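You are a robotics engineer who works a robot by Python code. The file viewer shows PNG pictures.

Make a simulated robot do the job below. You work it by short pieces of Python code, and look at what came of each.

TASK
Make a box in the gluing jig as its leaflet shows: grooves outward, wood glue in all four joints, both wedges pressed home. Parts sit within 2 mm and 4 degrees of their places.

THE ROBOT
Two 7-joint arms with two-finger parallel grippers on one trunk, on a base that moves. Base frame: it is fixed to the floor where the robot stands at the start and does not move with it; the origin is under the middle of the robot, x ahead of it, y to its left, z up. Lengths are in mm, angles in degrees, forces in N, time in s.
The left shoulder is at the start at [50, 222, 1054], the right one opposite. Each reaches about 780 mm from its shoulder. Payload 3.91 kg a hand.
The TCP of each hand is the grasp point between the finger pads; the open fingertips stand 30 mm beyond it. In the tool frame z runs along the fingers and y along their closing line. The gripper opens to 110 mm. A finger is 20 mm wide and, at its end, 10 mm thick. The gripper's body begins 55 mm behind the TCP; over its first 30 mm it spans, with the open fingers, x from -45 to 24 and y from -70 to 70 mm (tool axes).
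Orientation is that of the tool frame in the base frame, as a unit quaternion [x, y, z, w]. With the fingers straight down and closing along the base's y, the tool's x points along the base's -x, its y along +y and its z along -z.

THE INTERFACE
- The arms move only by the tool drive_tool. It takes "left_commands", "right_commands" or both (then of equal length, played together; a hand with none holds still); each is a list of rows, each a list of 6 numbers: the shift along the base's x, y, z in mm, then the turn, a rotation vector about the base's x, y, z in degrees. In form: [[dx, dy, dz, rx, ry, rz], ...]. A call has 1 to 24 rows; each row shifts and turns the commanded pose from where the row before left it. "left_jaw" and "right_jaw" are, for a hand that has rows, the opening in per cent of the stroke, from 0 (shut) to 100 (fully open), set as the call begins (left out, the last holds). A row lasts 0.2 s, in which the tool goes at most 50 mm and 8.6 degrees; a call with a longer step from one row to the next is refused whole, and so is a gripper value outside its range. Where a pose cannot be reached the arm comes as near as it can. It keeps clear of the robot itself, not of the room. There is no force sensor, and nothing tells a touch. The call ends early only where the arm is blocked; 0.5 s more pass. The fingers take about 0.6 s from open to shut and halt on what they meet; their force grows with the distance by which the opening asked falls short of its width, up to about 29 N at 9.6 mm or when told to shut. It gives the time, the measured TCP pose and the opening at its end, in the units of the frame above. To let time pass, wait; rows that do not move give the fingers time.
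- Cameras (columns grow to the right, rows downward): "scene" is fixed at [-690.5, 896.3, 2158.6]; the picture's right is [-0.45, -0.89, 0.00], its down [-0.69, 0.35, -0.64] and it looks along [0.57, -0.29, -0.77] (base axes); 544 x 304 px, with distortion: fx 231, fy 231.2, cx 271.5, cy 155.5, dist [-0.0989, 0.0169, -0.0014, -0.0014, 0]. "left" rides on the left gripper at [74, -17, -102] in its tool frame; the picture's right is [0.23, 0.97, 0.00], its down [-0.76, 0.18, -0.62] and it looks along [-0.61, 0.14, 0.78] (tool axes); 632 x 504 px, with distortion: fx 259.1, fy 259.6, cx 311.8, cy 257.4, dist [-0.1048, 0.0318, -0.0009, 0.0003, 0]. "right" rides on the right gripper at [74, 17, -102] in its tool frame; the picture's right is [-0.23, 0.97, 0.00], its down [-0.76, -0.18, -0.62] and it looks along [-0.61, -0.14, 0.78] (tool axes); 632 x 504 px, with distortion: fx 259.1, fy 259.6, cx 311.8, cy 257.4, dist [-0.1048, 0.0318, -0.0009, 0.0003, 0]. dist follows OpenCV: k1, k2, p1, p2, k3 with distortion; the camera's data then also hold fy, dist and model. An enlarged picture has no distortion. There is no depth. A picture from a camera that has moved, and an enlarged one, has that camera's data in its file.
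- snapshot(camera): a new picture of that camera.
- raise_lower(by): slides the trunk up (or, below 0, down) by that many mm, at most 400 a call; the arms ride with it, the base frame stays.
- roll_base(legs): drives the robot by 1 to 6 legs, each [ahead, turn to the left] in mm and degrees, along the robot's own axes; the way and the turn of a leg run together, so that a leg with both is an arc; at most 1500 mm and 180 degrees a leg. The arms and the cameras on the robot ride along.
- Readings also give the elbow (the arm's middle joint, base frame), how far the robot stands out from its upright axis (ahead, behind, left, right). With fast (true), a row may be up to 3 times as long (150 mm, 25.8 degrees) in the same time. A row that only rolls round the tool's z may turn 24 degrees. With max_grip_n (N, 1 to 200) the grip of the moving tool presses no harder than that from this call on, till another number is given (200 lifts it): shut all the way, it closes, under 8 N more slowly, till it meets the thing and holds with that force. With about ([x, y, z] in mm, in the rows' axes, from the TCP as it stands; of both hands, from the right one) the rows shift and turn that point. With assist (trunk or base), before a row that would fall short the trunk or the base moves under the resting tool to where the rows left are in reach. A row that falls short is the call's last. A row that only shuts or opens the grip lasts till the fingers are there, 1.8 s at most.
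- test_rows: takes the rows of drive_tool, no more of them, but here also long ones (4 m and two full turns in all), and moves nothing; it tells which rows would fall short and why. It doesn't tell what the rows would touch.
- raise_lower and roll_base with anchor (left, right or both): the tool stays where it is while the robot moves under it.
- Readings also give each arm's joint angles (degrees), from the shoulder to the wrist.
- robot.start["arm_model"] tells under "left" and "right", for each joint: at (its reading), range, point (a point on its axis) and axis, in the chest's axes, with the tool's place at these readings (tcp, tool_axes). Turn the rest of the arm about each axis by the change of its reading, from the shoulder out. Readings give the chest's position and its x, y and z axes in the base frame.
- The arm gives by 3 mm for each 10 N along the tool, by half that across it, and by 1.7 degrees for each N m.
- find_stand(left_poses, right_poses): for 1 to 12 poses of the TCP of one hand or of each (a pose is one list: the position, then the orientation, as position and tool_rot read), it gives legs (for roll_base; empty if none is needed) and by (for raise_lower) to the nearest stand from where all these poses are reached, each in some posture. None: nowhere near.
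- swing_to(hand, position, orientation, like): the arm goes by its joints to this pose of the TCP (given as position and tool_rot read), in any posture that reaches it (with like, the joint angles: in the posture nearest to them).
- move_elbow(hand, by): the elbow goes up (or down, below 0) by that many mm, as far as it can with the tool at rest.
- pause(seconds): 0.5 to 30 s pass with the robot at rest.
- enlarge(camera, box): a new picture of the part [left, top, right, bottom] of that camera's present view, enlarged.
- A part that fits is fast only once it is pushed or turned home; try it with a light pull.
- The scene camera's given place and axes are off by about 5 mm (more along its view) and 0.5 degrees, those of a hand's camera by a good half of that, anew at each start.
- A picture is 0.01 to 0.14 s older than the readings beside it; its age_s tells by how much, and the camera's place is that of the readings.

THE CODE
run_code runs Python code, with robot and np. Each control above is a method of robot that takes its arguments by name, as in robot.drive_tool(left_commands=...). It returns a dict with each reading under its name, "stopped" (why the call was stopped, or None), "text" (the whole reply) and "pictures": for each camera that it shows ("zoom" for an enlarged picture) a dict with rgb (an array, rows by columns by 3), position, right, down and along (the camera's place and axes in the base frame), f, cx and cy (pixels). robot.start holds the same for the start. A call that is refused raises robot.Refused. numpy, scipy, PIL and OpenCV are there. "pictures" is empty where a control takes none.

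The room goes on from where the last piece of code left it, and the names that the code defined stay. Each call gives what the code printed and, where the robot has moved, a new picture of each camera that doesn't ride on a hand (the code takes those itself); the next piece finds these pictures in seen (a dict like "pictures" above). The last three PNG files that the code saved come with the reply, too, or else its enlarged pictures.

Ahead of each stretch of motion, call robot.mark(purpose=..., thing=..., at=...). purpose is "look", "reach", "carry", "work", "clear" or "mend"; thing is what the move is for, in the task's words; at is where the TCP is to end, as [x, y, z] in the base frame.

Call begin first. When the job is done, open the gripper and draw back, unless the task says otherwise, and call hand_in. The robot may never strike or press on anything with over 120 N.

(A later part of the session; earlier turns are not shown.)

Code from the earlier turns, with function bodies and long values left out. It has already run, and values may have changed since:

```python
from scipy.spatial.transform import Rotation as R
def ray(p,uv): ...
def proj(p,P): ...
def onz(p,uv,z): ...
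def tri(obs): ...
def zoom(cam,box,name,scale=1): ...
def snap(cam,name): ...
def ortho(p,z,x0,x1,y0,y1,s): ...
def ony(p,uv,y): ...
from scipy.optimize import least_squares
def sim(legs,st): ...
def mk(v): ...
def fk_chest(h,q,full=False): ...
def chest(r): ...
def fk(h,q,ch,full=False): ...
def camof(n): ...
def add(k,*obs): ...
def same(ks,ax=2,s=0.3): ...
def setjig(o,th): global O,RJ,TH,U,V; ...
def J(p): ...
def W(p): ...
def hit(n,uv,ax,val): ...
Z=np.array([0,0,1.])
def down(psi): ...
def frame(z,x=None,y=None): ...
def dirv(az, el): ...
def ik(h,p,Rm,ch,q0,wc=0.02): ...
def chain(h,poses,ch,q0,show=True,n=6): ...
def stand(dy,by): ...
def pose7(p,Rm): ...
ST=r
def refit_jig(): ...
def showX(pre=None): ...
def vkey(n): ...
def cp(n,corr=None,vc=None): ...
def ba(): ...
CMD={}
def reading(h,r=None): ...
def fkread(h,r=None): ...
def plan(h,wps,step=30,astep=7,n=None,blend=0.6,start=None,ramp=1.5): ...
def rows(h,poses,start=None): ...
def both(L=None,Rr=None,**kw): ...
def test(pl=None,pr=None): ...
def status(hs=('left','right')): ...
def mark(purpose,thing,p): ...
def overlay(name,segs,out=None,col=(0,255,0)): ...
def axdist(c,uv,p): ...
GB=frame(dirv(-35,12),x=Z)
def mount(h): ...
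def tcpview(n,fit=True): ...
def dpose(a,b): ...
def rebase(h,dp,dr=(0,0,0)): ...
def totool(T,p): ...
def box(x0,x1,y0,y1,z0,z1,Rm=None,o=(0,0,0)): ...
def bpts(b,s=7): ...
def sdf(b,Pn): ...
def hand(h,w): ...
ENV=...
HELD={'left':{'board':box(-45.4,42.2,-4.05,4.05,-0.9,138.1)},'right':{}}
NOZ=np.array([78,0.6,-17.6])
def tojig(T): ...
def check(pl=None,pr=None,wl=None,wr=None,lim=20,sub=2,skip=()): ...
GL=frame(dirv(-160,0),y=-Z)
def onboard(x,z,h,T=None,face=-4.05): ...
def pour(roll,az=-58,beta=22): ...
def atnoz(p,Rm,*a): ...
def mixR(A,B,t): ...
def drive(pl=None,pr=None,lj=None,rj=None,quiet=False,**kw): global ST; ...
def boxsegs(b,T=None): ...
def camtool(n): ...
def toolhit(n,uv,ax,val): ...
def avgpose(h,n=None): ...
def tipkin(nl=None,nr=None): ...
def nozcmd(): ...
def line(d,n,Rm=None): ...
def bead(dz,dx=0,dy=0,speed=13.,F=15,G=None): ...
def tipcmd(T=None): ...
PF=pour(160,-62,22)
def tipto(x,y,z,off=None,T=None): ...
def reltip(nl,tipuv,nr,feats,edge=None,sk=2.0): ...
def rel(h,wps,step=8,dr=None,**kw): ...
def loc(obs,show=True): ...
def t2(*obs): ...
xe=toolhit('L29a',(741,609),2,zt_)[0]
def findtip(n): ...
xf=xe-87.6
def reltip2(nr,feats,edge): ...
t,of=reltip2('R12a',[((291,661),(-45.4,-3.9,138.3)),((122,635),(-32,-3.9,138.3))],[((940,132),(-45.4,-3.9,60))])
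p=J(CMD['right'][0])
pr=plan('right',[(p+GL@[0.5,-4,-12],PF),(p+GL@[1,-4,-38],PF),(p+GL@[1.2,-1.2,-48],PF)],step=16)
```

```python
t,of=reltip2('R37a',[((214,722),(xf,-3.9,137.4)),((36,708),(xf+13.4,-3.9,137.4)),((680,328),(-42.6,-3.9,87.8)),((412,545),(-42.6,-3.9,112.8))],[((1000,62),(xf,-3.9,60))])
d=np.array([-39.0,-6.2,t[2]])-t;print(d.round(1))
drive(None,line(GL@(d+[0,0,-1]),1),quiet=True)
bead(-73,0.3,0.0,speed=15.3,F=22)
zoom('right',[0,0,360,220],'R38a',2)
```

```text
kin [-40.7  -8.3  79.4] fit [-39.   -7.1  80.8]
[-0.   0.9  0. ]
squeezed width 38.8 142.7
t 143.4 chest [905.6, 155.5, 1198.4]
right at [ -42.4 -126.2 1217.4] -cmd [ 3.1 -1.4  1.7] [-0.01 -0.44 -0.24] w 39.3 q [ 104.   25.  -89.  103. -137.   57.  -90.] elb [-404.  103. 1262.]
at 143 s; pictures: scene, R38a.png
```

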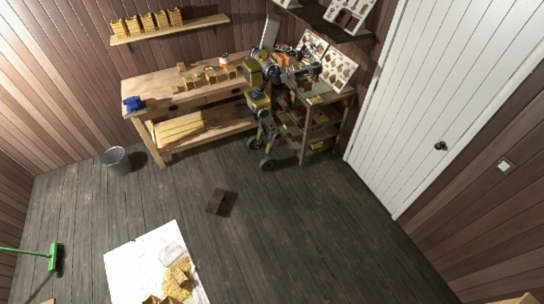

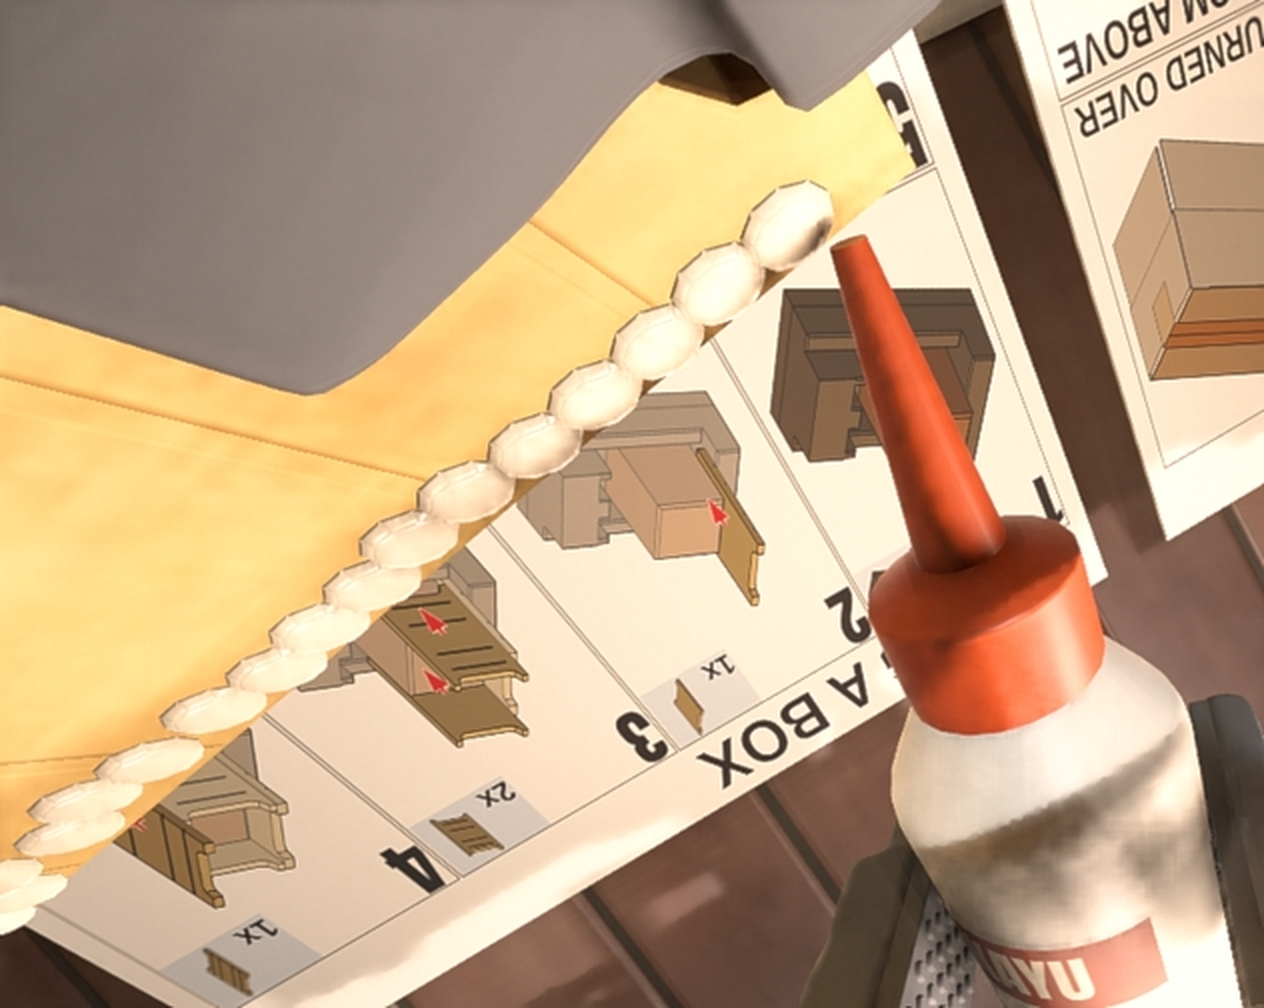

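```python
n0=nozcmd();gbp=np.array([-199.8,-155.3,951.])
Rw=[atnoz(n0+[-4,2,22],PF,12),atnoz(n0+[-75,30,55],pour(135,-58,18)),((-240,-100,1180),pour(60,-46,12)),((-215,-145,1045),pour(4,-36,12)),(gbp+[0,0,10],GB,22)]
pr=plan('right',Rw,step=40,astep=8)
xcB=xe-43.8;B0=down(270);hb=np.array([-51,xcB,980+137.4])
Lw=[((-25,45,1172),mixR(GL,down(180),.45)),((-45,105,1150),mixR(mixR(GL,down(180),.9),down(215),.6)),((-85,70,1135),down(258)),((-85,xcB+4,1128),B0,25),(hb,B0,16)]
pl=[CMD['left']]*4+plan('left',Lw,step=35,astep=8);print(len(pl),len(pr))
n=max(len(pl),len(pr));pr=pr+[pr[-1]]*(n-len(pr));pl=pl+[pl[-1]]*(n-len(pl))
check(pl,pr,lim=22);test(pl,pr)
```

```text
33 27
clearance [((-4.1, 16.5), ('L:board', 'Nf')), ((1.6, 0.5), ('R:noztip', 'L:board')), ((3.7, 0.5), ('L:board', 'R:noztip')), ((6.7, 0.5), ('R:noz', 'L:board')), ((7.3, 0.5), ('L:board', 'R:noz')), ((9.6, 0.5), ('L:board', 'R:cam')), ((9.7, 0.5), ('R:cam', 'L:board')), ((10.0, 33.0), ('L:board', 'Nb')), ((10.0, 33.0), ('R:bottle', 'mat')), ((11.7, 33.0), ('L:board', 'core')), ((11.8, 32.0), ('L:board', 'wblock')), ((17.4, 0.5), ('L:base-1', 'R:cam')), ((17.4, 0.5), ('R:cam', 'L:base-1')), ((20.2, 0.5), ('L:fin-1', 'R:cam'))]
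33 rows: every row is in reach
at 143 s; pictures: scene
```

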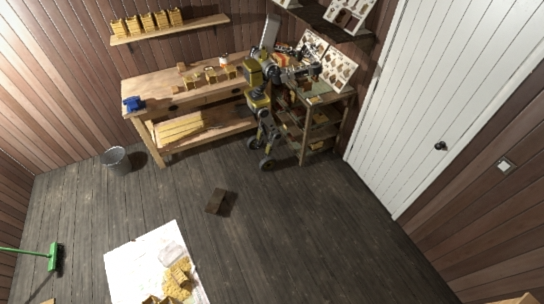

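```python
Lw=[((-55,60,1195),mixR(GL,down(180),.45)),((-85,110,1170),mixR(mixR(GL,down(180),.9),down(215),.6)),((-98,60,1138),down(258)),((-88,xcB+2,1128),B0,25),(hb,B0,16)]
pl=[CMD['left']]*4+plan('left',Lw,step=35,astep=8);pr=plan('right',Rw,step=40,astep=8);print(len(pl),len(pr))
n=max(len(pl),len(pr));pr=pr+[pr[-1]]*(n-len(pr));pl=pl+[pl[-1]]*(n-len(pl))
check(pl,pr,lim=30);test(pl,pr)
```

```text
33 27
clearance [((1.6, 0.5), ('R:noztip', 'L:board')), ((3.7, 0.5), ('L:board', 'R:noztip')), ((6.7, 0.5), ('R:noz', 'L:board')), ((7.3, 0.5), ('L:board', 'R:noz')), ((9.6, 0.5), ('L:board', 'R:cam')), ((9.7, 0.5), ('R:cam', 'L:board')), ((10.0, 33.0), ('L:board', 'Nb')), ((10.0, 33.0), ('R:bottle', 'mat')), ((11.0, 33.0), ('L:board', 'Nf')), ((11.7, 32.0), ('L:board', 'wblock')), ((11.7, 33.0), ('L:board', 'core')), ((17.4, 0.5), ('L:base-1', 'R:cam')), ((17.4, 0.5), ('R:cam', 'L:base-1')), ((20.2, 0.5), ('L:fin-1', 'R:cam'))]
33 rows: every row is in reach
at 143 s; pictures: scene
```

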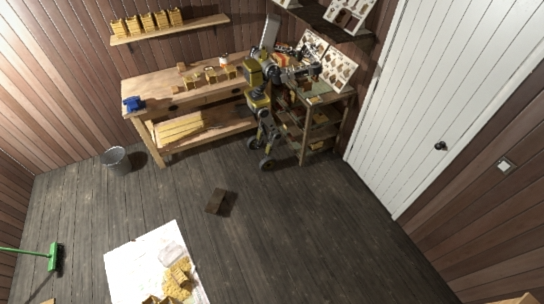

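```python
mark('carry','second wide board and wood glue bottle',hb)
drive(pl,pr)
snap('left','L39');zoom('right',[0,35,260,300],'R39b',2);zoom('left',[170,40,400,290],'L39a',2)
```

```text
t 151.8 chest [905.2, 157.3, 1200.0]
left at [ -51.     1.5 1116.8] -cmd [ 0.   0.4 -0.6] [-0.24 -0.09 -0.32] w 7.1 q [106.  18. -90.  92. -75.  94.  74.] elb [ 217.   97. 1279.]
right at [-196.1 -155.4  962.6] -cmd [ 3.7 -0.1  1.6] [-0.1   0.27 -0.09] w 39.4 q [ 43.  41. -54.  82. -53.  25. -74.] elb [-485.  209. 1035.]
at 152 s; pictures: scene, L39.png, R39b.png, L39a.png
```

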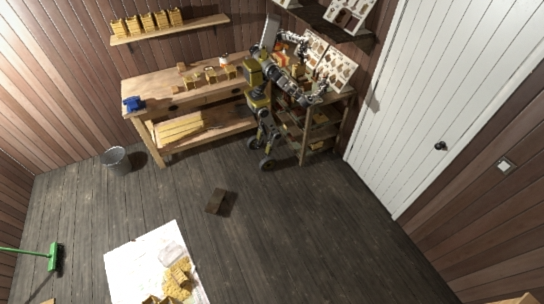

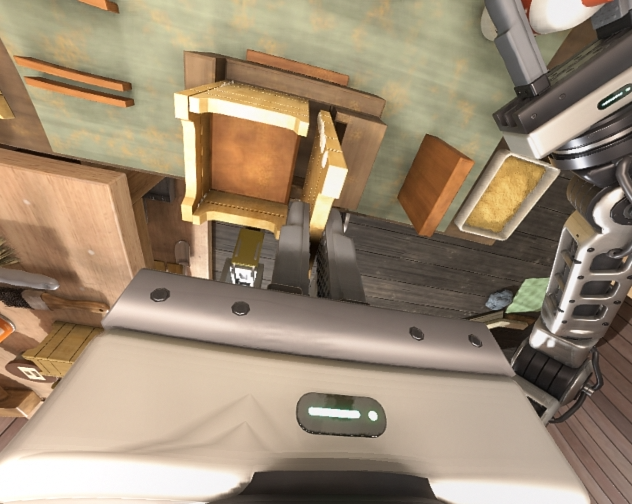

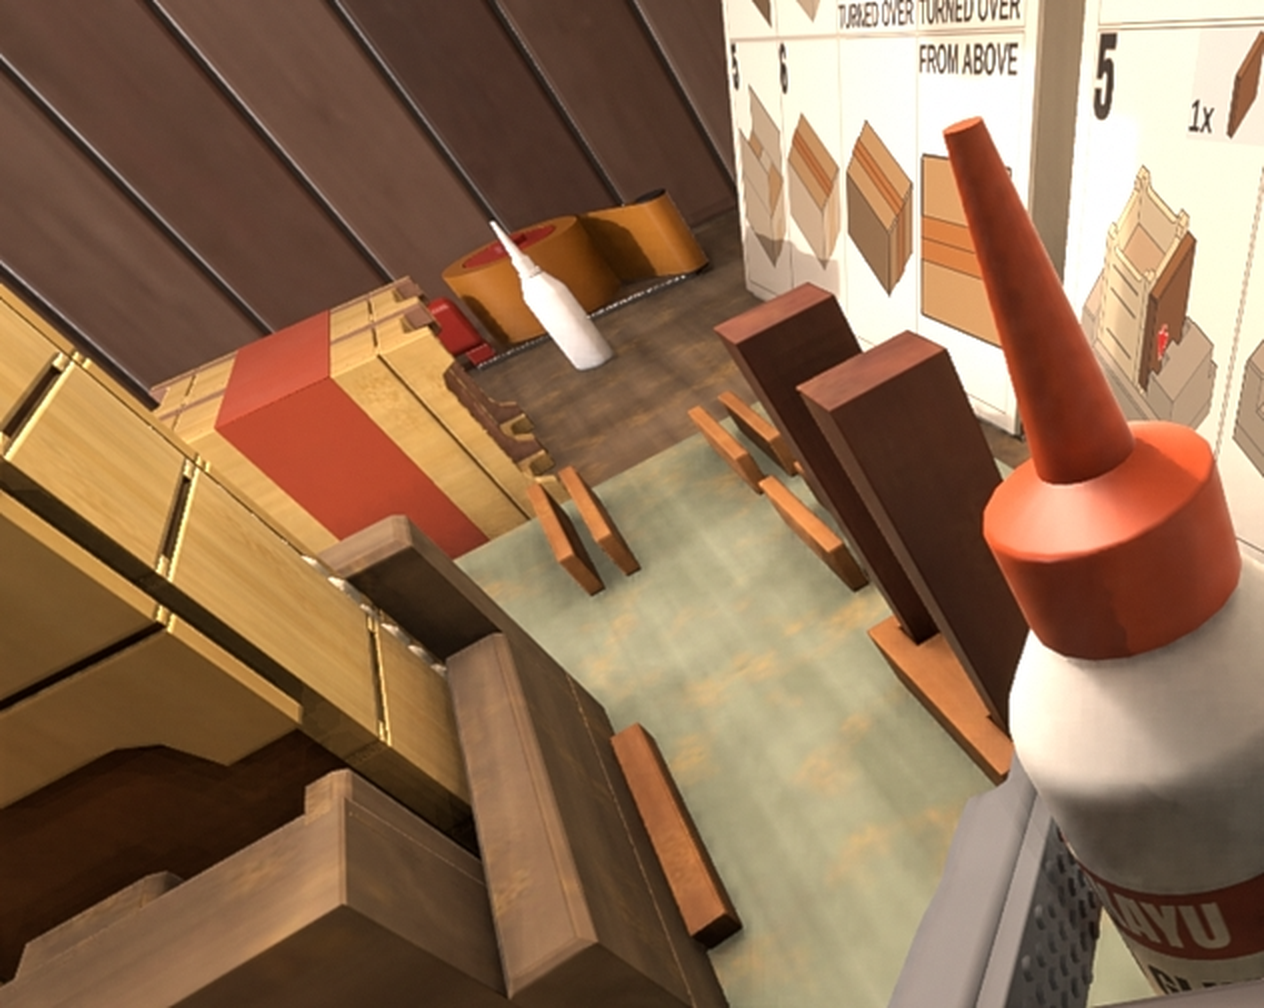

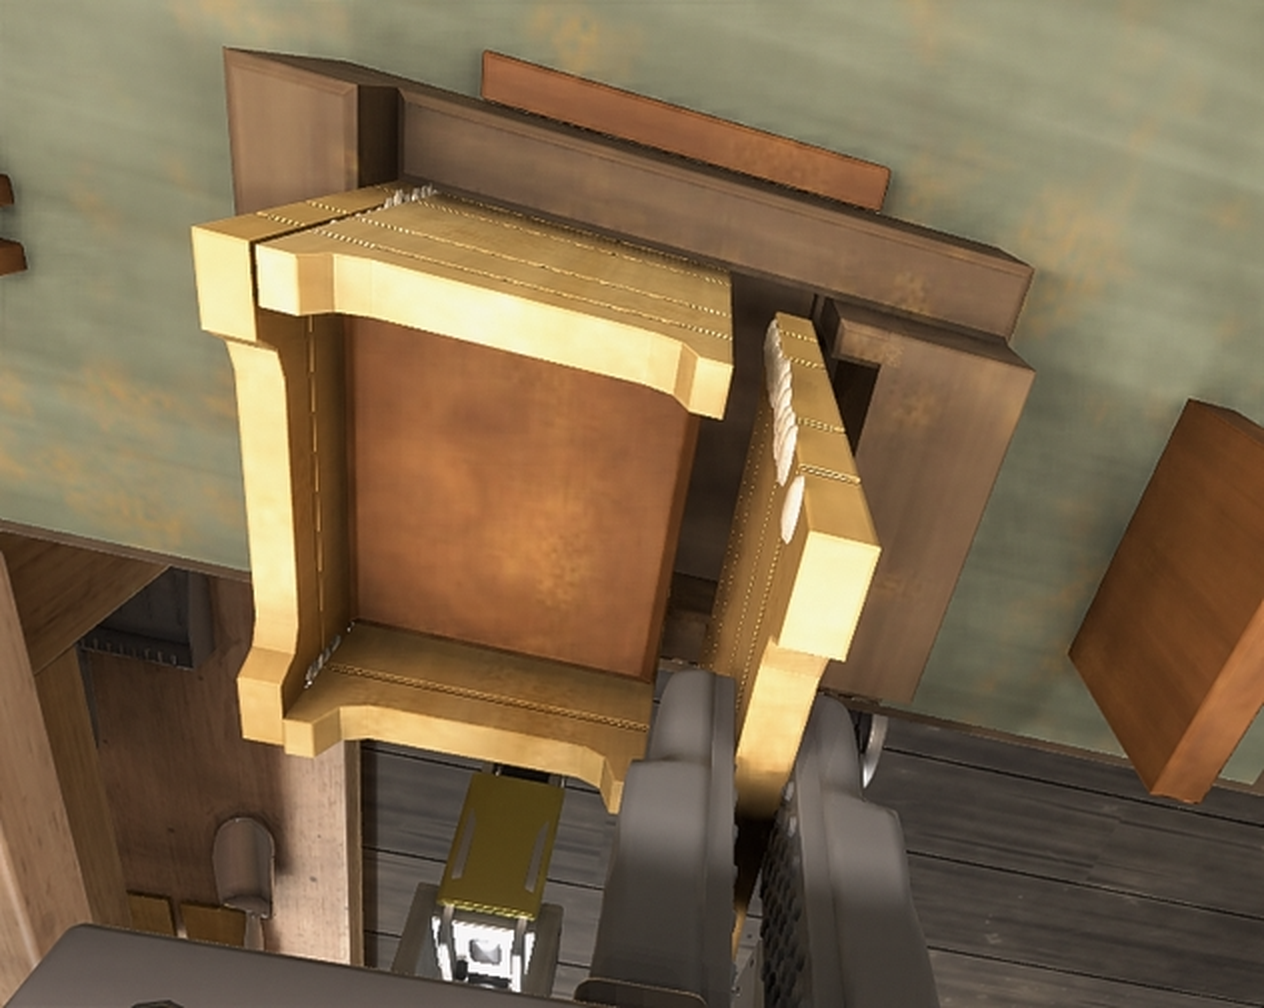

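```python
TR=loc([('R39b','w1top_f-',(827,412)),('R39b','w1top_f+',(796,388)),('R39b','w1top_b-',(946,349)),('R39b','w1top_b+',(909,332)),('R39b','w2top_f+',(714,329)),('R39b','w2top_b+',(808,283)),('R39b','wb_b-',(343,905)),('R39b','h4_f-bot',(855,591))])
TL=loc([('L39a',(69.8,-61.4,968.9),(222,46)),('L39a',(44.2,-61.4,968.9),(359,84)),('L39a',(43.9,-61.4,939.3),(398,86)),('L39a',(-109.4,-61.4,939.3),(1034,268)),('L39a','wb_b-',(1035,374)),('L39a','caul_b-bot',(1230,410)),('L39a','caul_f+bot',(1069,655))][:5]+[('L39a','caul_f+bot',(1069,655))])
z0=TL[0][2]+1.6
print('B top',hit('L39a',(810,530),2,z0),hit('L39a',(881,547),2,z0),'bottom',hit('L39a',(779,311),2,z0-139),hit('L39a',(811,319),2,z0-139))
print('Nb top',[hit('L39a',uv,2,1050) for uv in [(732,364),(723,419),(257,246)]],'A',[hit('L39a',uv,2,1050) for uv in [(192,227),(250,241),(243,738)]],'Nf',[hit('L39a',uv,2,1050) for uv in [(285,718),(286,753)]])
print('rail inner',hit('L39a',(800,290),2,939.3),hit('L39a',(745,276),2,941))
```

```text
loc max res mm 0.24 tcp [-197.1 -155.9  961.2] -cmd [ 2.7 -0.6  0.2] [-0.02  0.32 -0.12]
loc max res mm 0.65 tcp [ -52.2    2.4 1115.4] -cmd [-1.2  1.4 -2. ] [-0.21 -0.27  0.01]
B top [ -48.3  -42.9 1117. ] [ -56.2  -42.9 1117. ] bottom [-48.  -43.6 978. ] [-55.2 -43.7 978. ]
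Nb top [array([ -38.5,  -44.2, 1050. ]), array([ -38.8,  -36.1, 1050. ]), array([  33.6,  -43.4, 1050. ])] A [array([  42.8,  -43.7, 1050. ]), array([  34.6,  -43.8, 1050. ]), array([  42.7,   44.4, 1050. ])] Nf [array([  34.2,   37.7, 1050. ]), array([  34.4,   46.1, 1050. ])]
rail inner [-54.2 -44.1 939.3] [-40.1 -44.1 941. ]
at 152 s; pictures: none, as the robot has not moved
```

```python
pl=rel('left',[(1.5,-0.1,-28),(2.5,-0.1,-66.3)],step=7,dr=[0.2,0.25,0],ramp=1)
pr=rel('right',[(-2.3,0.5,-10.8)],step=3,dr=[0,-0.25,0.1],ramp=1);pr=pr+[pr[-1]]*(len(pl)-len(pr))
mark('carry','second wide board and wood glue bottle',J(pl[-1][0]));drive(pl,pr)
zoom('left',[170,30,400,290],'L40a',2);zoom('right',[0,35,260,300],'R40b',2)
```

```text
t 154.4 chest [905.3, 157.6, 1199.8]
left at [ -48.6    2.5 1050.3] -cmd [-0.1  1.5 -0.8] [-0.04 -0.08  0.01] w 7.1 q [101.  19. -95.  95. -80.  87.  76.] elb [ 223.   92. 1251.]
right at [-199.7 -156.5  953.1] -cmd [ 2.4 -1.7  2.9] [ 0.16  0.28 -0.23] w 39.4 q [ 41.  40. -53.  80. -52.  26. -76.] elb [-481.  209. 1025.]
at 154 s; pictures: scene, L40a.png, R40b.png
```

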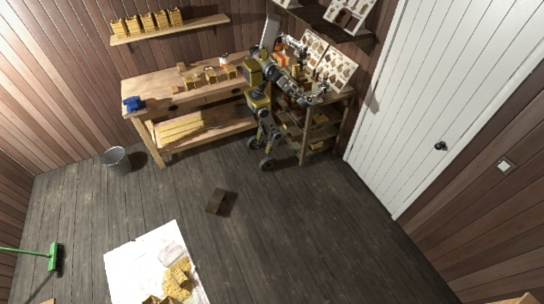

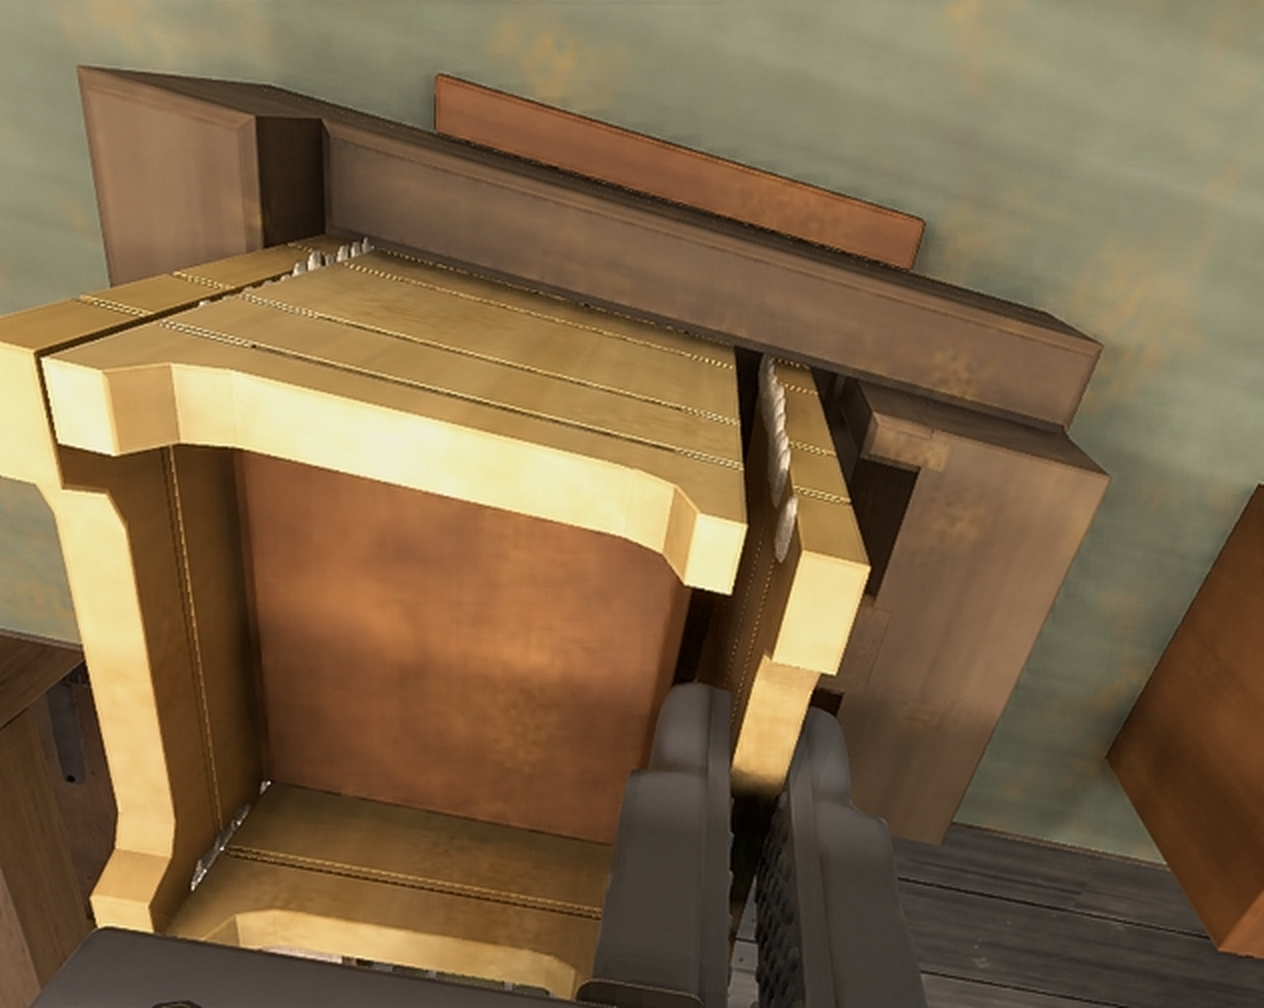

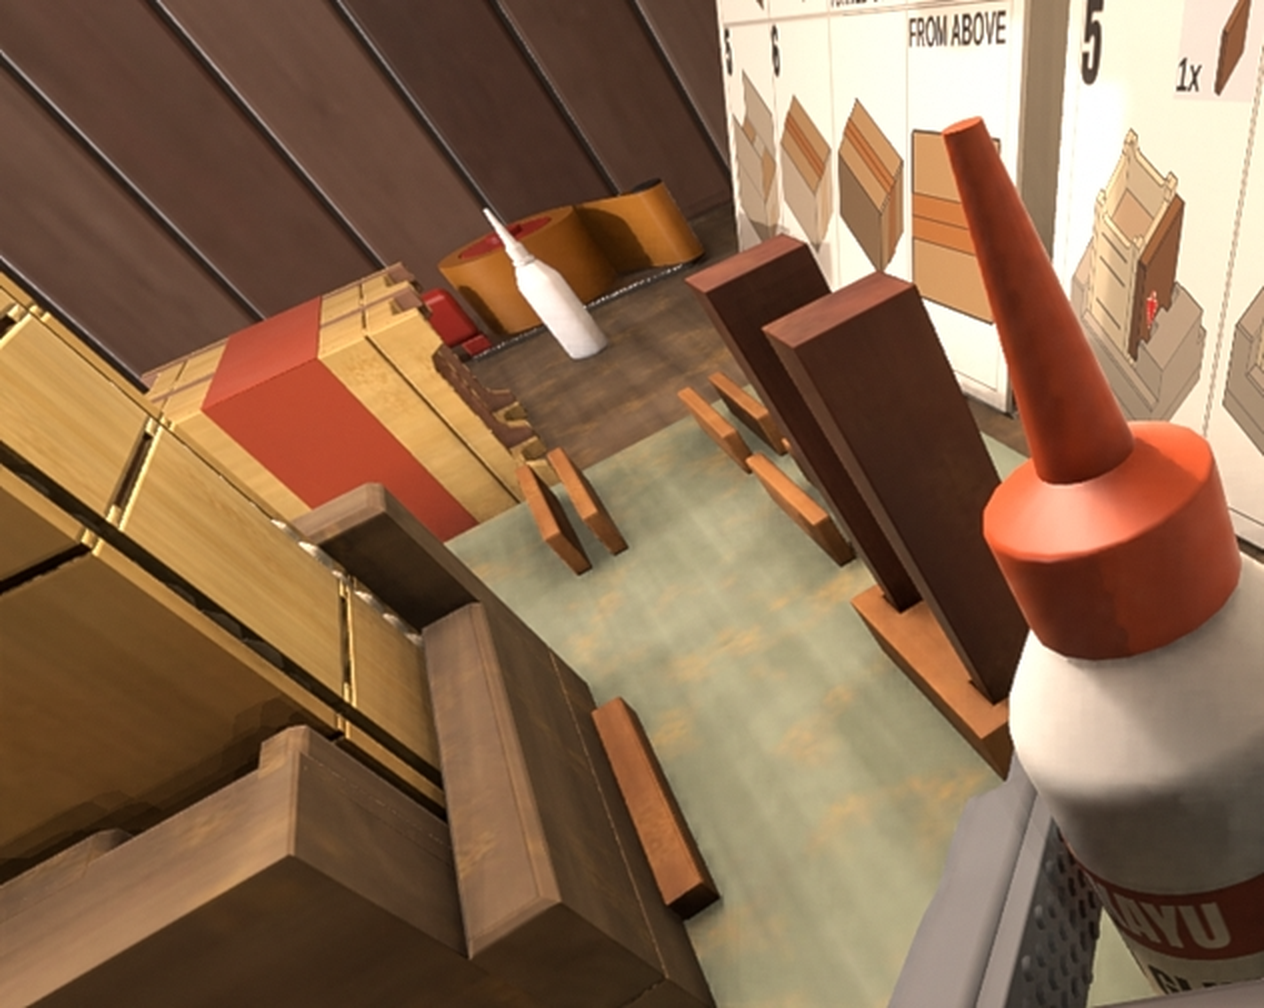

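```python
TL=loc([('L40a',(69.8,-61.4,968.9),(77,66)),('L40a',(44.2,-61.4,968.9),(257,114)),('L40a',(43.9,-61.4,939.3),(322,117)),('L40a',(-109.4,-61.4,939.3),(1104,346)),('L40a','wb_b-',(1110,477)),('L40a','wb_f-',(941,844)),('L40a',(69.5,-61.4,894),(268,85)),('L40a',(-109.4,-61.4,894),(1043,312))])
z0=TL[0][2]+1.6
print('B top',hit('L40a',(803,550),2,z0),hit('L40a',(871,567),2,z0),hit('L40a',(773,660),2,z0),'low',hit('L40a',(778,363),2,z0-116),hit('L40a',(808,369),2,z0-116))
print('Nb top',[hit('L40a',uv,2,1050) for uv in [(747,527),(732,594),(42,358)]],'low',hit('L40a',(737,367),2,957),'A',[hit('L40a',uv,2,1050) for uv in [(34,350)]])
print('B grooves',[hit('L40a',uv,1,-43.4) for uv in [(794,488),(790,443),(782,385),(778,363)]],'Nb grooves',[hit('L40a',uv,1,-44.3) for uv in [(744,468),(741,422),(737,367)]])
```

```text
loc max res mm 0.46 tcp [ -48.4    1.7 1051.5] -cmd [0.1 0.7 0.4] [-0.    0.13  0.33]
B top [ -44.2  -43.7 1053.1] [ -52.1  -43.7 1053.1] [ -44.3  -30.3 1053.1] low [-46.  -42.7 937.1] [-52.4 -43.  937.1]
Nb top [array([ -37.8,  -43.7, 1050. ]), array([ -38. ,  -35.8, 1050. ]), array([  35.1,  -43.4, 1050. ])] low [-37.  -43.3 957. ] A [array([  35.7,  -44. , 1050. ])]
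B grooves [array([ -44.5,  -43.4, 1028.7]), array([ -45.1,  -43.4, 1005.3]), array([-45.6, -43.4, 963.2]), array([-45.6, -43.4, 941.9])] Nb grooves [array([ -37.5,  -44.3, 1028.8]), array([ -37.3,  -44.3, 1004.4]), array([-36.8, -44.3, 963. ])]
at 154 s; pictures: none, as the robot has not moved
```

```python
pl=rel('left',[(3.5,0,-2.0),(9.0,0,-2.2)],step=2.2,dr=[0,-0.9,-0.3],ramp=1)
p,Rm=tojig(CMD['left']);R2=R.from_rotvec([0,-0.9,-0.3],degrees=True).as_matrix()@Rm
pl=plan('left',[(p+[3.0,0,-2.0],R2),(p+[9.0,0,-2.2],R2)],step=2.0,ramp=1)
mark('work','second wide board',J(pl[-1][0]));drive(pl)
mark('clear','wood glue bottle',J(CMD['right'][0]));drive(None,[CMD['right']],rj=66)
zoom('left',[170,30,400,290],'L41a',2);zoom('right',[0,35,260,300],'R41b',2)
```

```text
t 155.6 chest [905.0, 157.5, 1199.9]
left at [ -41.1    1.5 1049.9] -cmd [-1.6  0.5  1. ] [-0.28  0.41 -0.02] w 7.1 q [101.  20. -95.  96. -80.  87.  75.] elb [ 231.   97. 1250.]
t 156.4 chest [904.9, 157.2, 1199.8]
right at [-200.  -155.   952.1] -cmd [ 2.1 -0.2  1.9] [ 0.2   0.1  -0.16] w 72.3 q [ 41.  40. -53.  80. -52.  26. -77.] elb [-479.  205. 1026.]
at 156 s; pictures: scene, L41a.png, R41b.png
```

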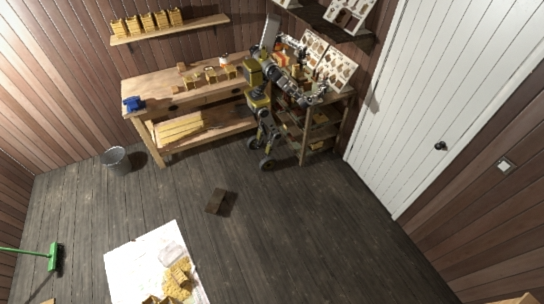

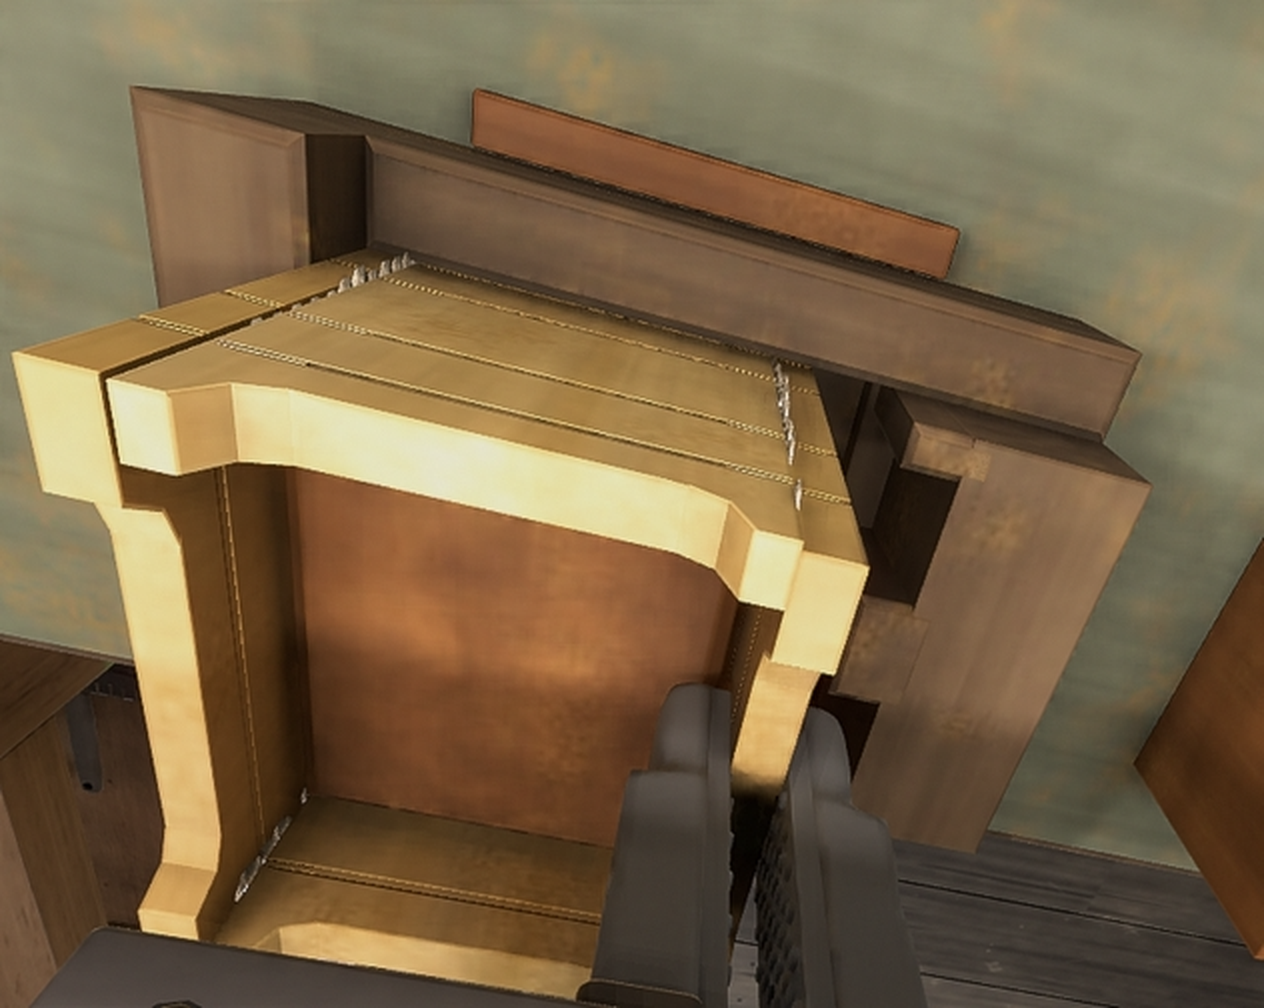

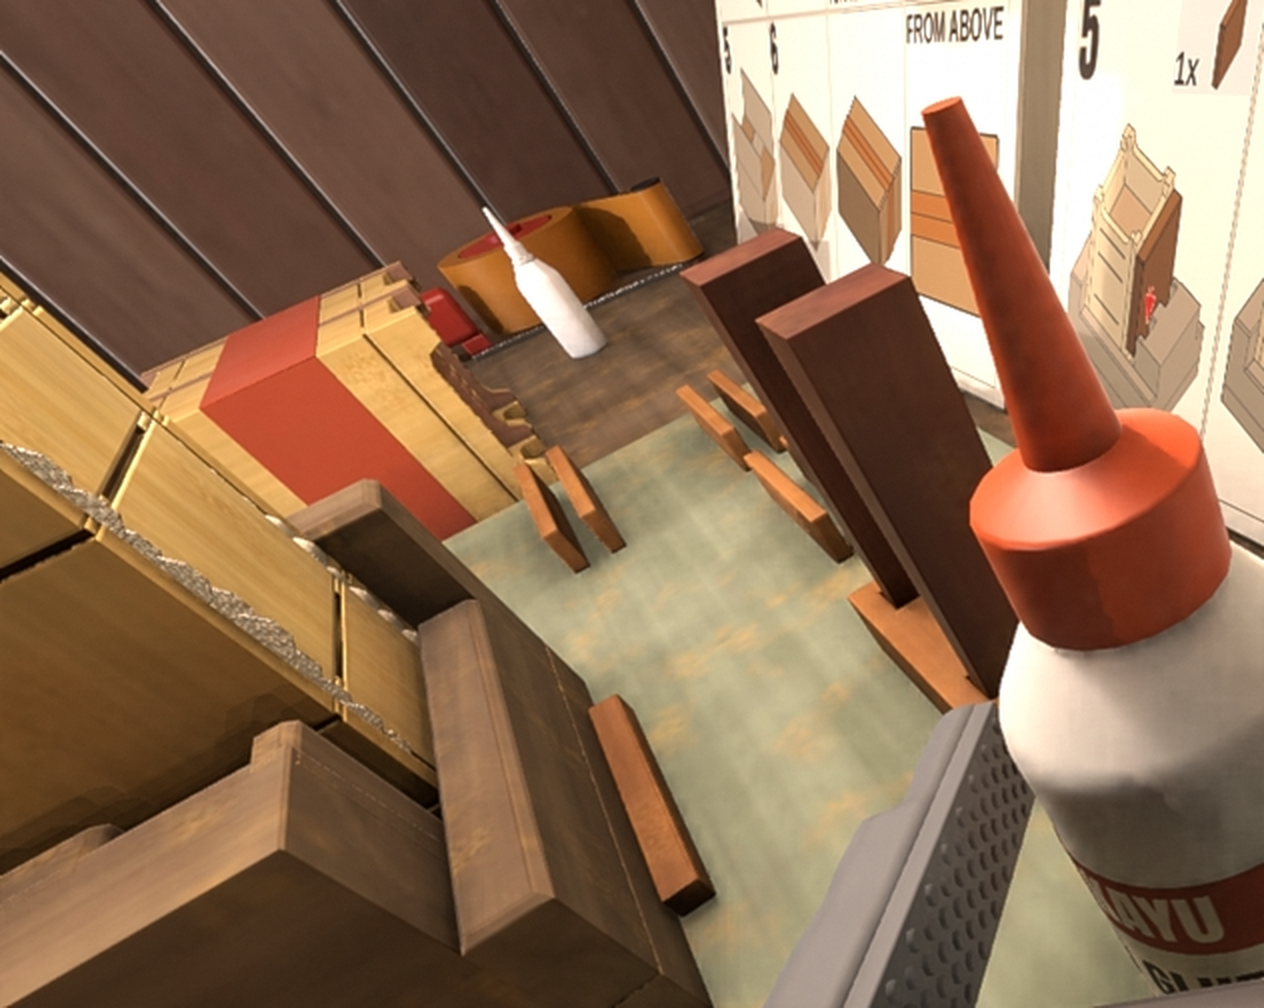

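```python
TL=loc([('L41a',(69.8,-61.4,968.9),(130,85)),('L41a',(44.2,-61.4,968.9),(305,133)),('L41a',(43.9,-61.4,939.3),(365,135)),('L41a',(-109.4,-61.4,939.3),(1143,355)),('L41a','wb_b-',(1151,487)),('L41a','wb_f-',(974,852)),('L41a',(69.5,-61.4,894),(307,102)),('L41a',(-109.4,-61.4,894),(1078,319))])
z0=TL[0][2]+1.6
print('B top',hit('L41a',(803,550),2,z0),hit('L41a',(869,567),2,z0))
print('B outer edge',[hit('L41a',uv,1,-43.5) for uv in [(851,502),(835,455),(815,392),(807,368)]])
print('Nb top',[hit('L41a',uv,2,1050) for uv in [(803,543),(784,610),(106,378)]],'A',[hit('L41a',uv,2,1050) for uv in [(12,352),(99,374)]])
print('ledge',hit('L41a',(869,383),2,923.5),hit('L41a',(848,452),2,923.5),'rib',hit('L41a',(914,420),2,969.3))
zoom('left',[290,90,380,190],'L41b',2)
```

```text
loc max res mm 0.44 tcp [ -41.2    2.  1050.1] -cmd [-1.7  1.   1.2] [-0.11  0.55  0.2 ]
B top [ -37.3  -43.4 1051.7] [ -45.   -43.2 1051.7]
B outer edge [array([ -45. ,  -43.5, 1028.7]), array([ -44.6,  -43.5, 1005.7]), array([-44.2, -43.5, 961.6]), array([-44. , -43.5, 938.6])]
Nb top [array([ -37.3,  -43.6, 1050. ]), array([ -37.3,  -35.6, 1050. ]), array([  35.7,  -43.5, 1050. ])] A [array([  44.4,  -43.8, 1050. ]), array([  36.3,  -43.7, 1050. ])]
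ledge [-59.7 -41.5 923.5] [-59.4 -26.7 923.5] rib [-62.2 -44.5 969.3]
at 156 s; pictures: L41b.png
```

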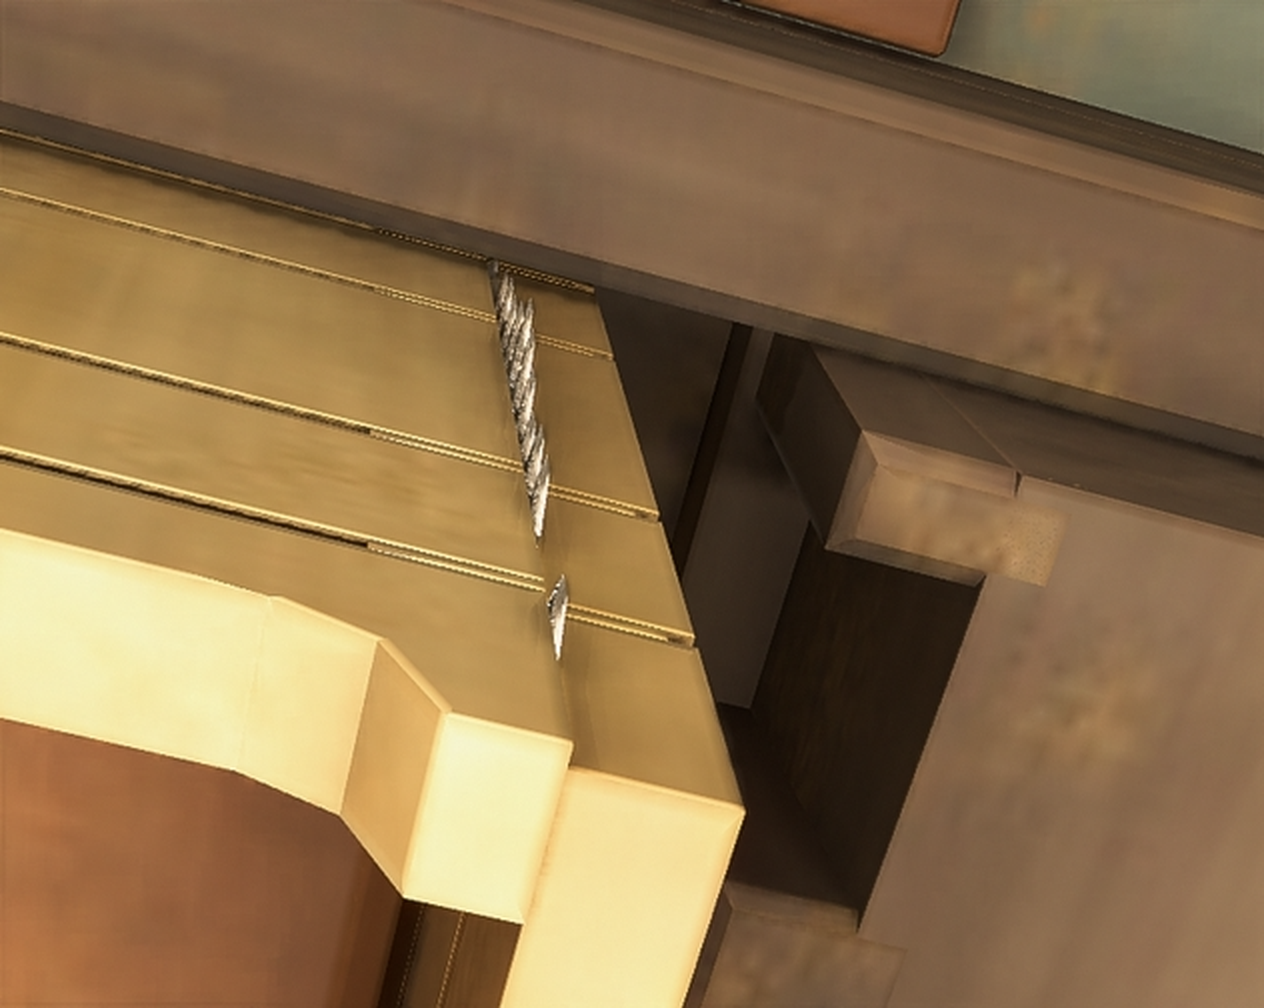

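```python
pl=rel('left',[(0.5,-0.2,-2.6)],step=1.3,ramp=1);mark('work','second wide board',J(pl[-1][0]));drive(pl)
showX(('w1','w2','caul','wh'))
for n,l in (('R3c',[(904,434),(1081,870),(860,417),(1056,848),(773,386),(956,783),(743,373),(937,767)]),('R14a',[(829,741),(755,814),(814,707),(748,795),(775,635),(708,719),(760,601),(701,700)]),('L1d',[(808,904),(861,762),(863,909),(897,755),(984,930),(1019,783),(1040,937),(1052,785)])):
    print(n,[hit(n,uv,1,-152.8) for uv in l])
print('holder top',hit('R3c',(1068,906),1,-144.7),hit('R3c',(892,774),1,-144.7))
print('L20a w2 back(+u face)',[hit('L20a',uv,1,v) for uv,v in [((960,879),-152.8),((857,704),-152.8),((919,945),-152.8),((838,745),-152.8)]])
print('caul top face',hit('R3b',(712,546),1,-37),hit('L1d',(556,221),1,46.6))
```

```text
t 157.3 chest [905.3, 158.0, 1200.2]
left at [ -41.     1.4 1049.9] -cmd [-2.   0.6  3.6] [-0.28  0.41 -0.02] w 7.1 q [101.  20. -96.  96. -80.  87.  75.] elb [ 234.   96. 1252.]
left [-0.52 -1.3  -5.56 -0.16 -0.04 -0.12]
right [ 2.93  0.52 -0.24 -0.   -0.23  0.34]
scene [ 4.59 -1.1   5.23 -0.04  0.6   0.19]
wh_f+ [ -15.4 -144.5  893.8] [('L1a', 0.2), ('R1b', 0.6), ('R2b', 0.2), ('R2c', 0.7)]
caul_f-top [-197.2   48.7  986. ] [('L1d', 0.2), ('R1d', 0.2), ('S1b', 3.6), ('R3b', 0.0)]
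caul_f+top [-181.7   48.8  986. ] [('L1d', 0.2), ('R1d', 0.3), ('S1b', 1.7)]
caul_f-bot [-197.2   48.6  894. ] [('L1d', 0.2), ('R1d', 0.4), ('S1b', 2.4), ('R2c', 0.2)]
caul_f+bot [-181.9   48.2  893.7] [('L1d', 0.0), ('R1d', 0.0), ('S1b', 1.2)]
w2top_f- [ -44.7 -152.2  998. ] [('L1d', 0.2), ('R1d', 0.3), ('R2b', 0.3), ('R3a', 0.4), ('R3c', 0.3), ('R4a', 0.1), ('R14a', 0.2)]
w2top_f+ [ -25.6 -153.1  997.6] [('L1d', 1.4), ('R1d', 0.6), ('R2b', 0.2), ('R3a', 0.3), ('R3c', 0.3), ('R4a', 0.0), ('R14a', 0.8)]
wh_f- [-104.8 -145.   893.8] [('R2b', 0.2), ('R2c', 0.4), ('L1a', 0.3), ('L2a', 0.1), ('R3a', 0.2), ('R3c', 0.3), ('R14a', 1.8), ('L14a', 0.3)]
w2top_b- [ -43.5 -176.3  997.8] [('R2b', 0.3), ('R3a', 0.1), ('R3c', 0.1), ('R4a', 0.2), ('R14a', 0.4)]
w1top_f- [-103.2 -152.6  997.6] [('R2b', 0.2), ('L1d', 1.1), ('R3a', 0.2), ('R3c', 0.2), ('R4a', 0.2), ('R4b', 0.2), ('R14a', 0.5)]
w1top_f+ [ -85.2 -152.8  997.6] [('R2b', 0.3), ('L1d', 0.6), ('R3a', 0.2), ('R3c', 0.2), ('R4a', 0.1), ('R4b', 0.0), ('R14a', 0.4)]
caul_b-bot [-197.2  -38.8  893.7] [('R2c', 0.0), ('S1b', 0.8)]
caul_b-top [-197.5  -38.4  985.6] [('R2c', 0.2), ('R3b', 0.1)]
w1top_b- [-104.1 -176.1  997.7] [('R3a', 0.1), ('R3c', 0.2), ('R2b', 0.2), ('R4a', 0.1), ('R14a', 0.3)]
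w1top_b+ [ -85.1 -176.7  997.4] [('R3a', 0.2), ('R3c', 0.1), ('R2b', 0.1), ('R4a', 0.1)]
w2top_b+ [ -24.8 -176.7  997.4] [('R3a', 0.2), ('R3c', 0.2), ('R2b', 0.1), ('R4a', 0.3)]
R3c [array([-103. , -152.8,  997.7]), array([ -94.7, -152.8,  912.3]), array([ -85.2, -152.8,  997.8]), array([ -85.1, -152.8,  913.9]), array([ -43.4, -152.8,  997.5]), array([ -33.9, -152.8,  911.9]), array([ -27.7, -152.8,  997.8]), array([ -24.5, -152.8,  913. ])]
R14a [array([-102.8, -152.8,  996.5]), array([ -96.8, -152.8,  915. ]), array([ -85.3, -152.8,  998.2]), array([ -86.3, -152.8,  917.1]), array([ -44.4, -152.8,  997.4]), array([ -37.9, -152.8,  915.7]), array([ -26.5, -152.8,  999.2]), array([ -27.3, -152.8,  917.9])]
L1d [array([-102.9, -152.8,  998.8]), array([ -96.9, -152.8,  922.1]), array([ -85.2, -152.8,  996.8]), array([ -84.5, -152.8,  914.2]), array([ -44.6, -152.8,  997.1]), array([ -37.5, -152.8,  917.3]), array([ -25.6, -152.8,  995.9]), array([ -24.8, -152.8,  914.8])]
holder top [-102.5 -144.7  911.7] [ -14.1 -144.7  912.2]
L20a w2 back(+u face) [array([ -25.7, -152.8,  997.4]), array([ -24.2, -152.8,  912.8]), array([ -43.9, -152.8,  997. ]), array([ -36.4, -152.8,  913.1])]
caul top face [-189.1  -37.   983. ] [-183.7   46.6  985.9]
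at 157 s; pictures: scene
```

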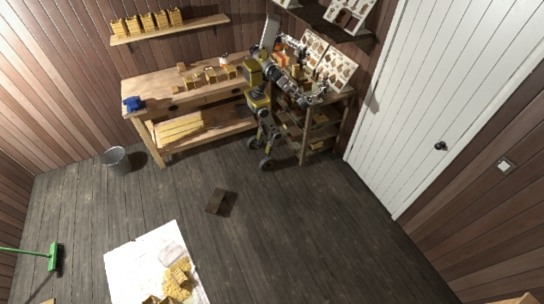

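```python
ch=chest(ST)
print(J(fk('left',ST['left_joint angles'],ch,True)[2][1]).round(),J(fk('right',ST['right_joint angles'],ch,True)[2][1]).round())
chain('left',[('up',(-60,0,1110),down(230)),('caul',(-195,5,993),down(180)),('cin',(-57,0,1012),down(180)),('w2',(-38,-164.5,1003),down(180)),('w1',(-98,-164.5,1003),down(180)),('in',(-72,24,1030),down(180))],ch,ST['left_joint angles'],n=3)
chain('right',[('up',(-270,-100,1050),GB),('mid',(-230,-60,1110),frame(dirv(-20,60),x=Z)),('w1',(-98,-164.5,1003),down(0)),('w2',(-38,-164.5,1003),down(0)),('in',(-72,24,1030),down(0))],ch,ST['right_joint angles'],n=3)
```

```text
[ 145.  378. 1200.] [-300.  375. 1200.]
up       [ 114.   15. -102.   90.  -67.   85.   31.] err 0.0 marg 30/30 elb [ 207.  110. 1316.] wr [ -60.   -0. 1300.]
caul     [ 94.  -9. -99.  69. -83.  82. -13.] err 0.0 marg 14/14 elb [  80.   87. 1218.] wr [-195.    5. 1183.]
cin      [ 100.   17. -102.   94.  -81.   80.  -15.] err 0.0 marg 23/35 elb [ 213.   91. 1249.] wr [ -57.   -0. 1202.]
w2       [ 91.  -2. -96.  34. -84.  87. -54.] err 0.0 marg 21/21 elb [ 114.   81. 1204.] wr [ -38. -165. 1193.]
w1       [ 89. -21. -90.   8. -90.  89. -62.] err 5.9 marg 2/2 elb [  23.  105. 1197.] wr [ -95. -158. 1193.]
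in       [ 104.   15. -102.   98.  -78.   80.  -10.] err 0.0 marg 24/35 elb [ 205.   93. 1266.] wr [ -72.   24. 1220.]
up       [ 38.  61. -44. 101. -54.  29. -61.] err 0.0 marg 43/43 elb [-551.  265. 1084.] wr [-422.    7. 1089.]
mid      [ 94.  51. -82.  99. -75.  73. -22.] err 0.0 marg 40/42 elb [-519.  173. 1217.] wr [-319.  -28. 1275.]
w1       [ 91.  -6. -96.  30. -85.  88. -54.] err 0.0 marg 17/17 elb [-249.   81. 1202.] wr [ -98. -165. 1193.]
w2       [ 90. -22. -94.   8. -86.  88. -60.] err 10.9 marg 1/1 elb [-170.  107. 1197.] wr [ -44. -153. 1193.]
in       [ 104.   14. -102.   97.  -78.   80.   -9.] err 0.0 marg 22/35 elb [-350.   88. 1265.] wr [ -72.   24. 1220.]
at 157 s; pictures: none, as the robot has not moved
```

```python
ENV['B']=box(-45.2,-36,-44,44,911,1052);ENV['bottle']=box(-220,-180,-175,-135,894,1031);HELD['left']={};HELD['right']={}
ENV['caul']=box(-197.2,-181.7,-38.8,48.6,894,988.3)
mark('clear','second wide board',J(CMD['left'][0])+[0,0,50])
drive([CMD['left']],lj=30)
zoom('left',[170,30,400,290],'L42a',2)
p=J(CMD['left'][0]);gc=np.array([-195,4.0,993.5]);pr0=J(CMD['right'][0])
pl1=plan('left',[(p+[0,0,50],down(270),20)],blend=0)
RP2=frame(dirv(-25,25),x=Z)
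pr=plan('right',[(pr0-GB[:,2]*70+[0,0,6],GB,22),((-335,-125,1075),RP2)],step=35)
pl=plan('left',[(p+[0,0,50],down(270),20),((-120,4,1100),down(215)),(gc+[0,0,62],down(180))],step=32,astep=8,blend=.5)
n=max(len(pl),len(pr));print(len(pl),len(pr));pr=pr+[pr[-1]]*(n-len(pr));pl=pl+[pl[-1]]*(n-len(pl))
check(pl,pr,wl=110,lim=25);check(pl[:4],pr[:4],wl=33,lim=25);test(pl,pr)
```

```text
t 158.0 chest [905.8, 157.8, 1200.1]
left at [ -38.5    0.9 1046. ] -cmd [ 0.5  0.2 -0.3] [ 0.06 -0.24 -0.02] w 33.1 q [100.  20. -96.  96. -80.  88.  75.] elb [ 233.   97. 1248.]
16 9
clearance [((2.9, 1.0), ('L:fin-1', 'A')), ((7.2, 0.5), ('R:fin-1', 'bottle')), ((7.3, 2.0), ('R:tip-1', 'bottle')), ((9.3, 1.5), ('R:tip+1', 'bottle')), ((9.4, 0.5), ('R:fin+1', 'bottle')), ((9.6, 0.5), ('L:tip-1', 'A')), ((10.0, 0.5), ('L:tip-1', 'core')), ((14.9, 0.5), ('R:wrist', 'tray')), ((16.2, 7.0), ('L:tip-1', 'B')), ((16.9, 0.5), ('R:body', 'tray')), ((17.1, 6.5), ('L:tip-1', 'Nb')), ((23.0, 0.5), ('R:base+1', 'bottle')), ((23.9, 0.5), ('R:base-1', 'bottle')), ((24.3, 0.5), ('L:base-1', 'A'))]
clearance [((7.2, 0.5), ('R:fin-1', 'bottle')), ((7.3, 2.0), ('R:tip-1', 'bottle')), ((9.3, 1.5), ('R:tip+1', 'bottle')), ((9.4, 0.5), ('R:fin+1', 'bottle')), ((9.6, 0.5), ('L:tip-1', 'core')), ((9.9, 0.5), ('L:tip+1', 'B')), ((10.2, 1.0), ('L:fin+1', 'B')), ((13.1, 2.5), ('L:tip-1', 'B')), ((13.4, 0.5), ('L:fin-1', 'B')), ((14.9, 0.5), ('R:wrist', 'tray')), ((16.9, 0.5), ('R:body', 'tray')), ((21.9, 0.5), ('L:tip+1', 'core')), ((23.0, 0.5), ('R:base+1', 'bottle')), ((23.9, 0.5), ('R:base-1', 'bottle'))]
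16 rows: every row is in reach
at 158 s; pictures: scene, L42a.png
```

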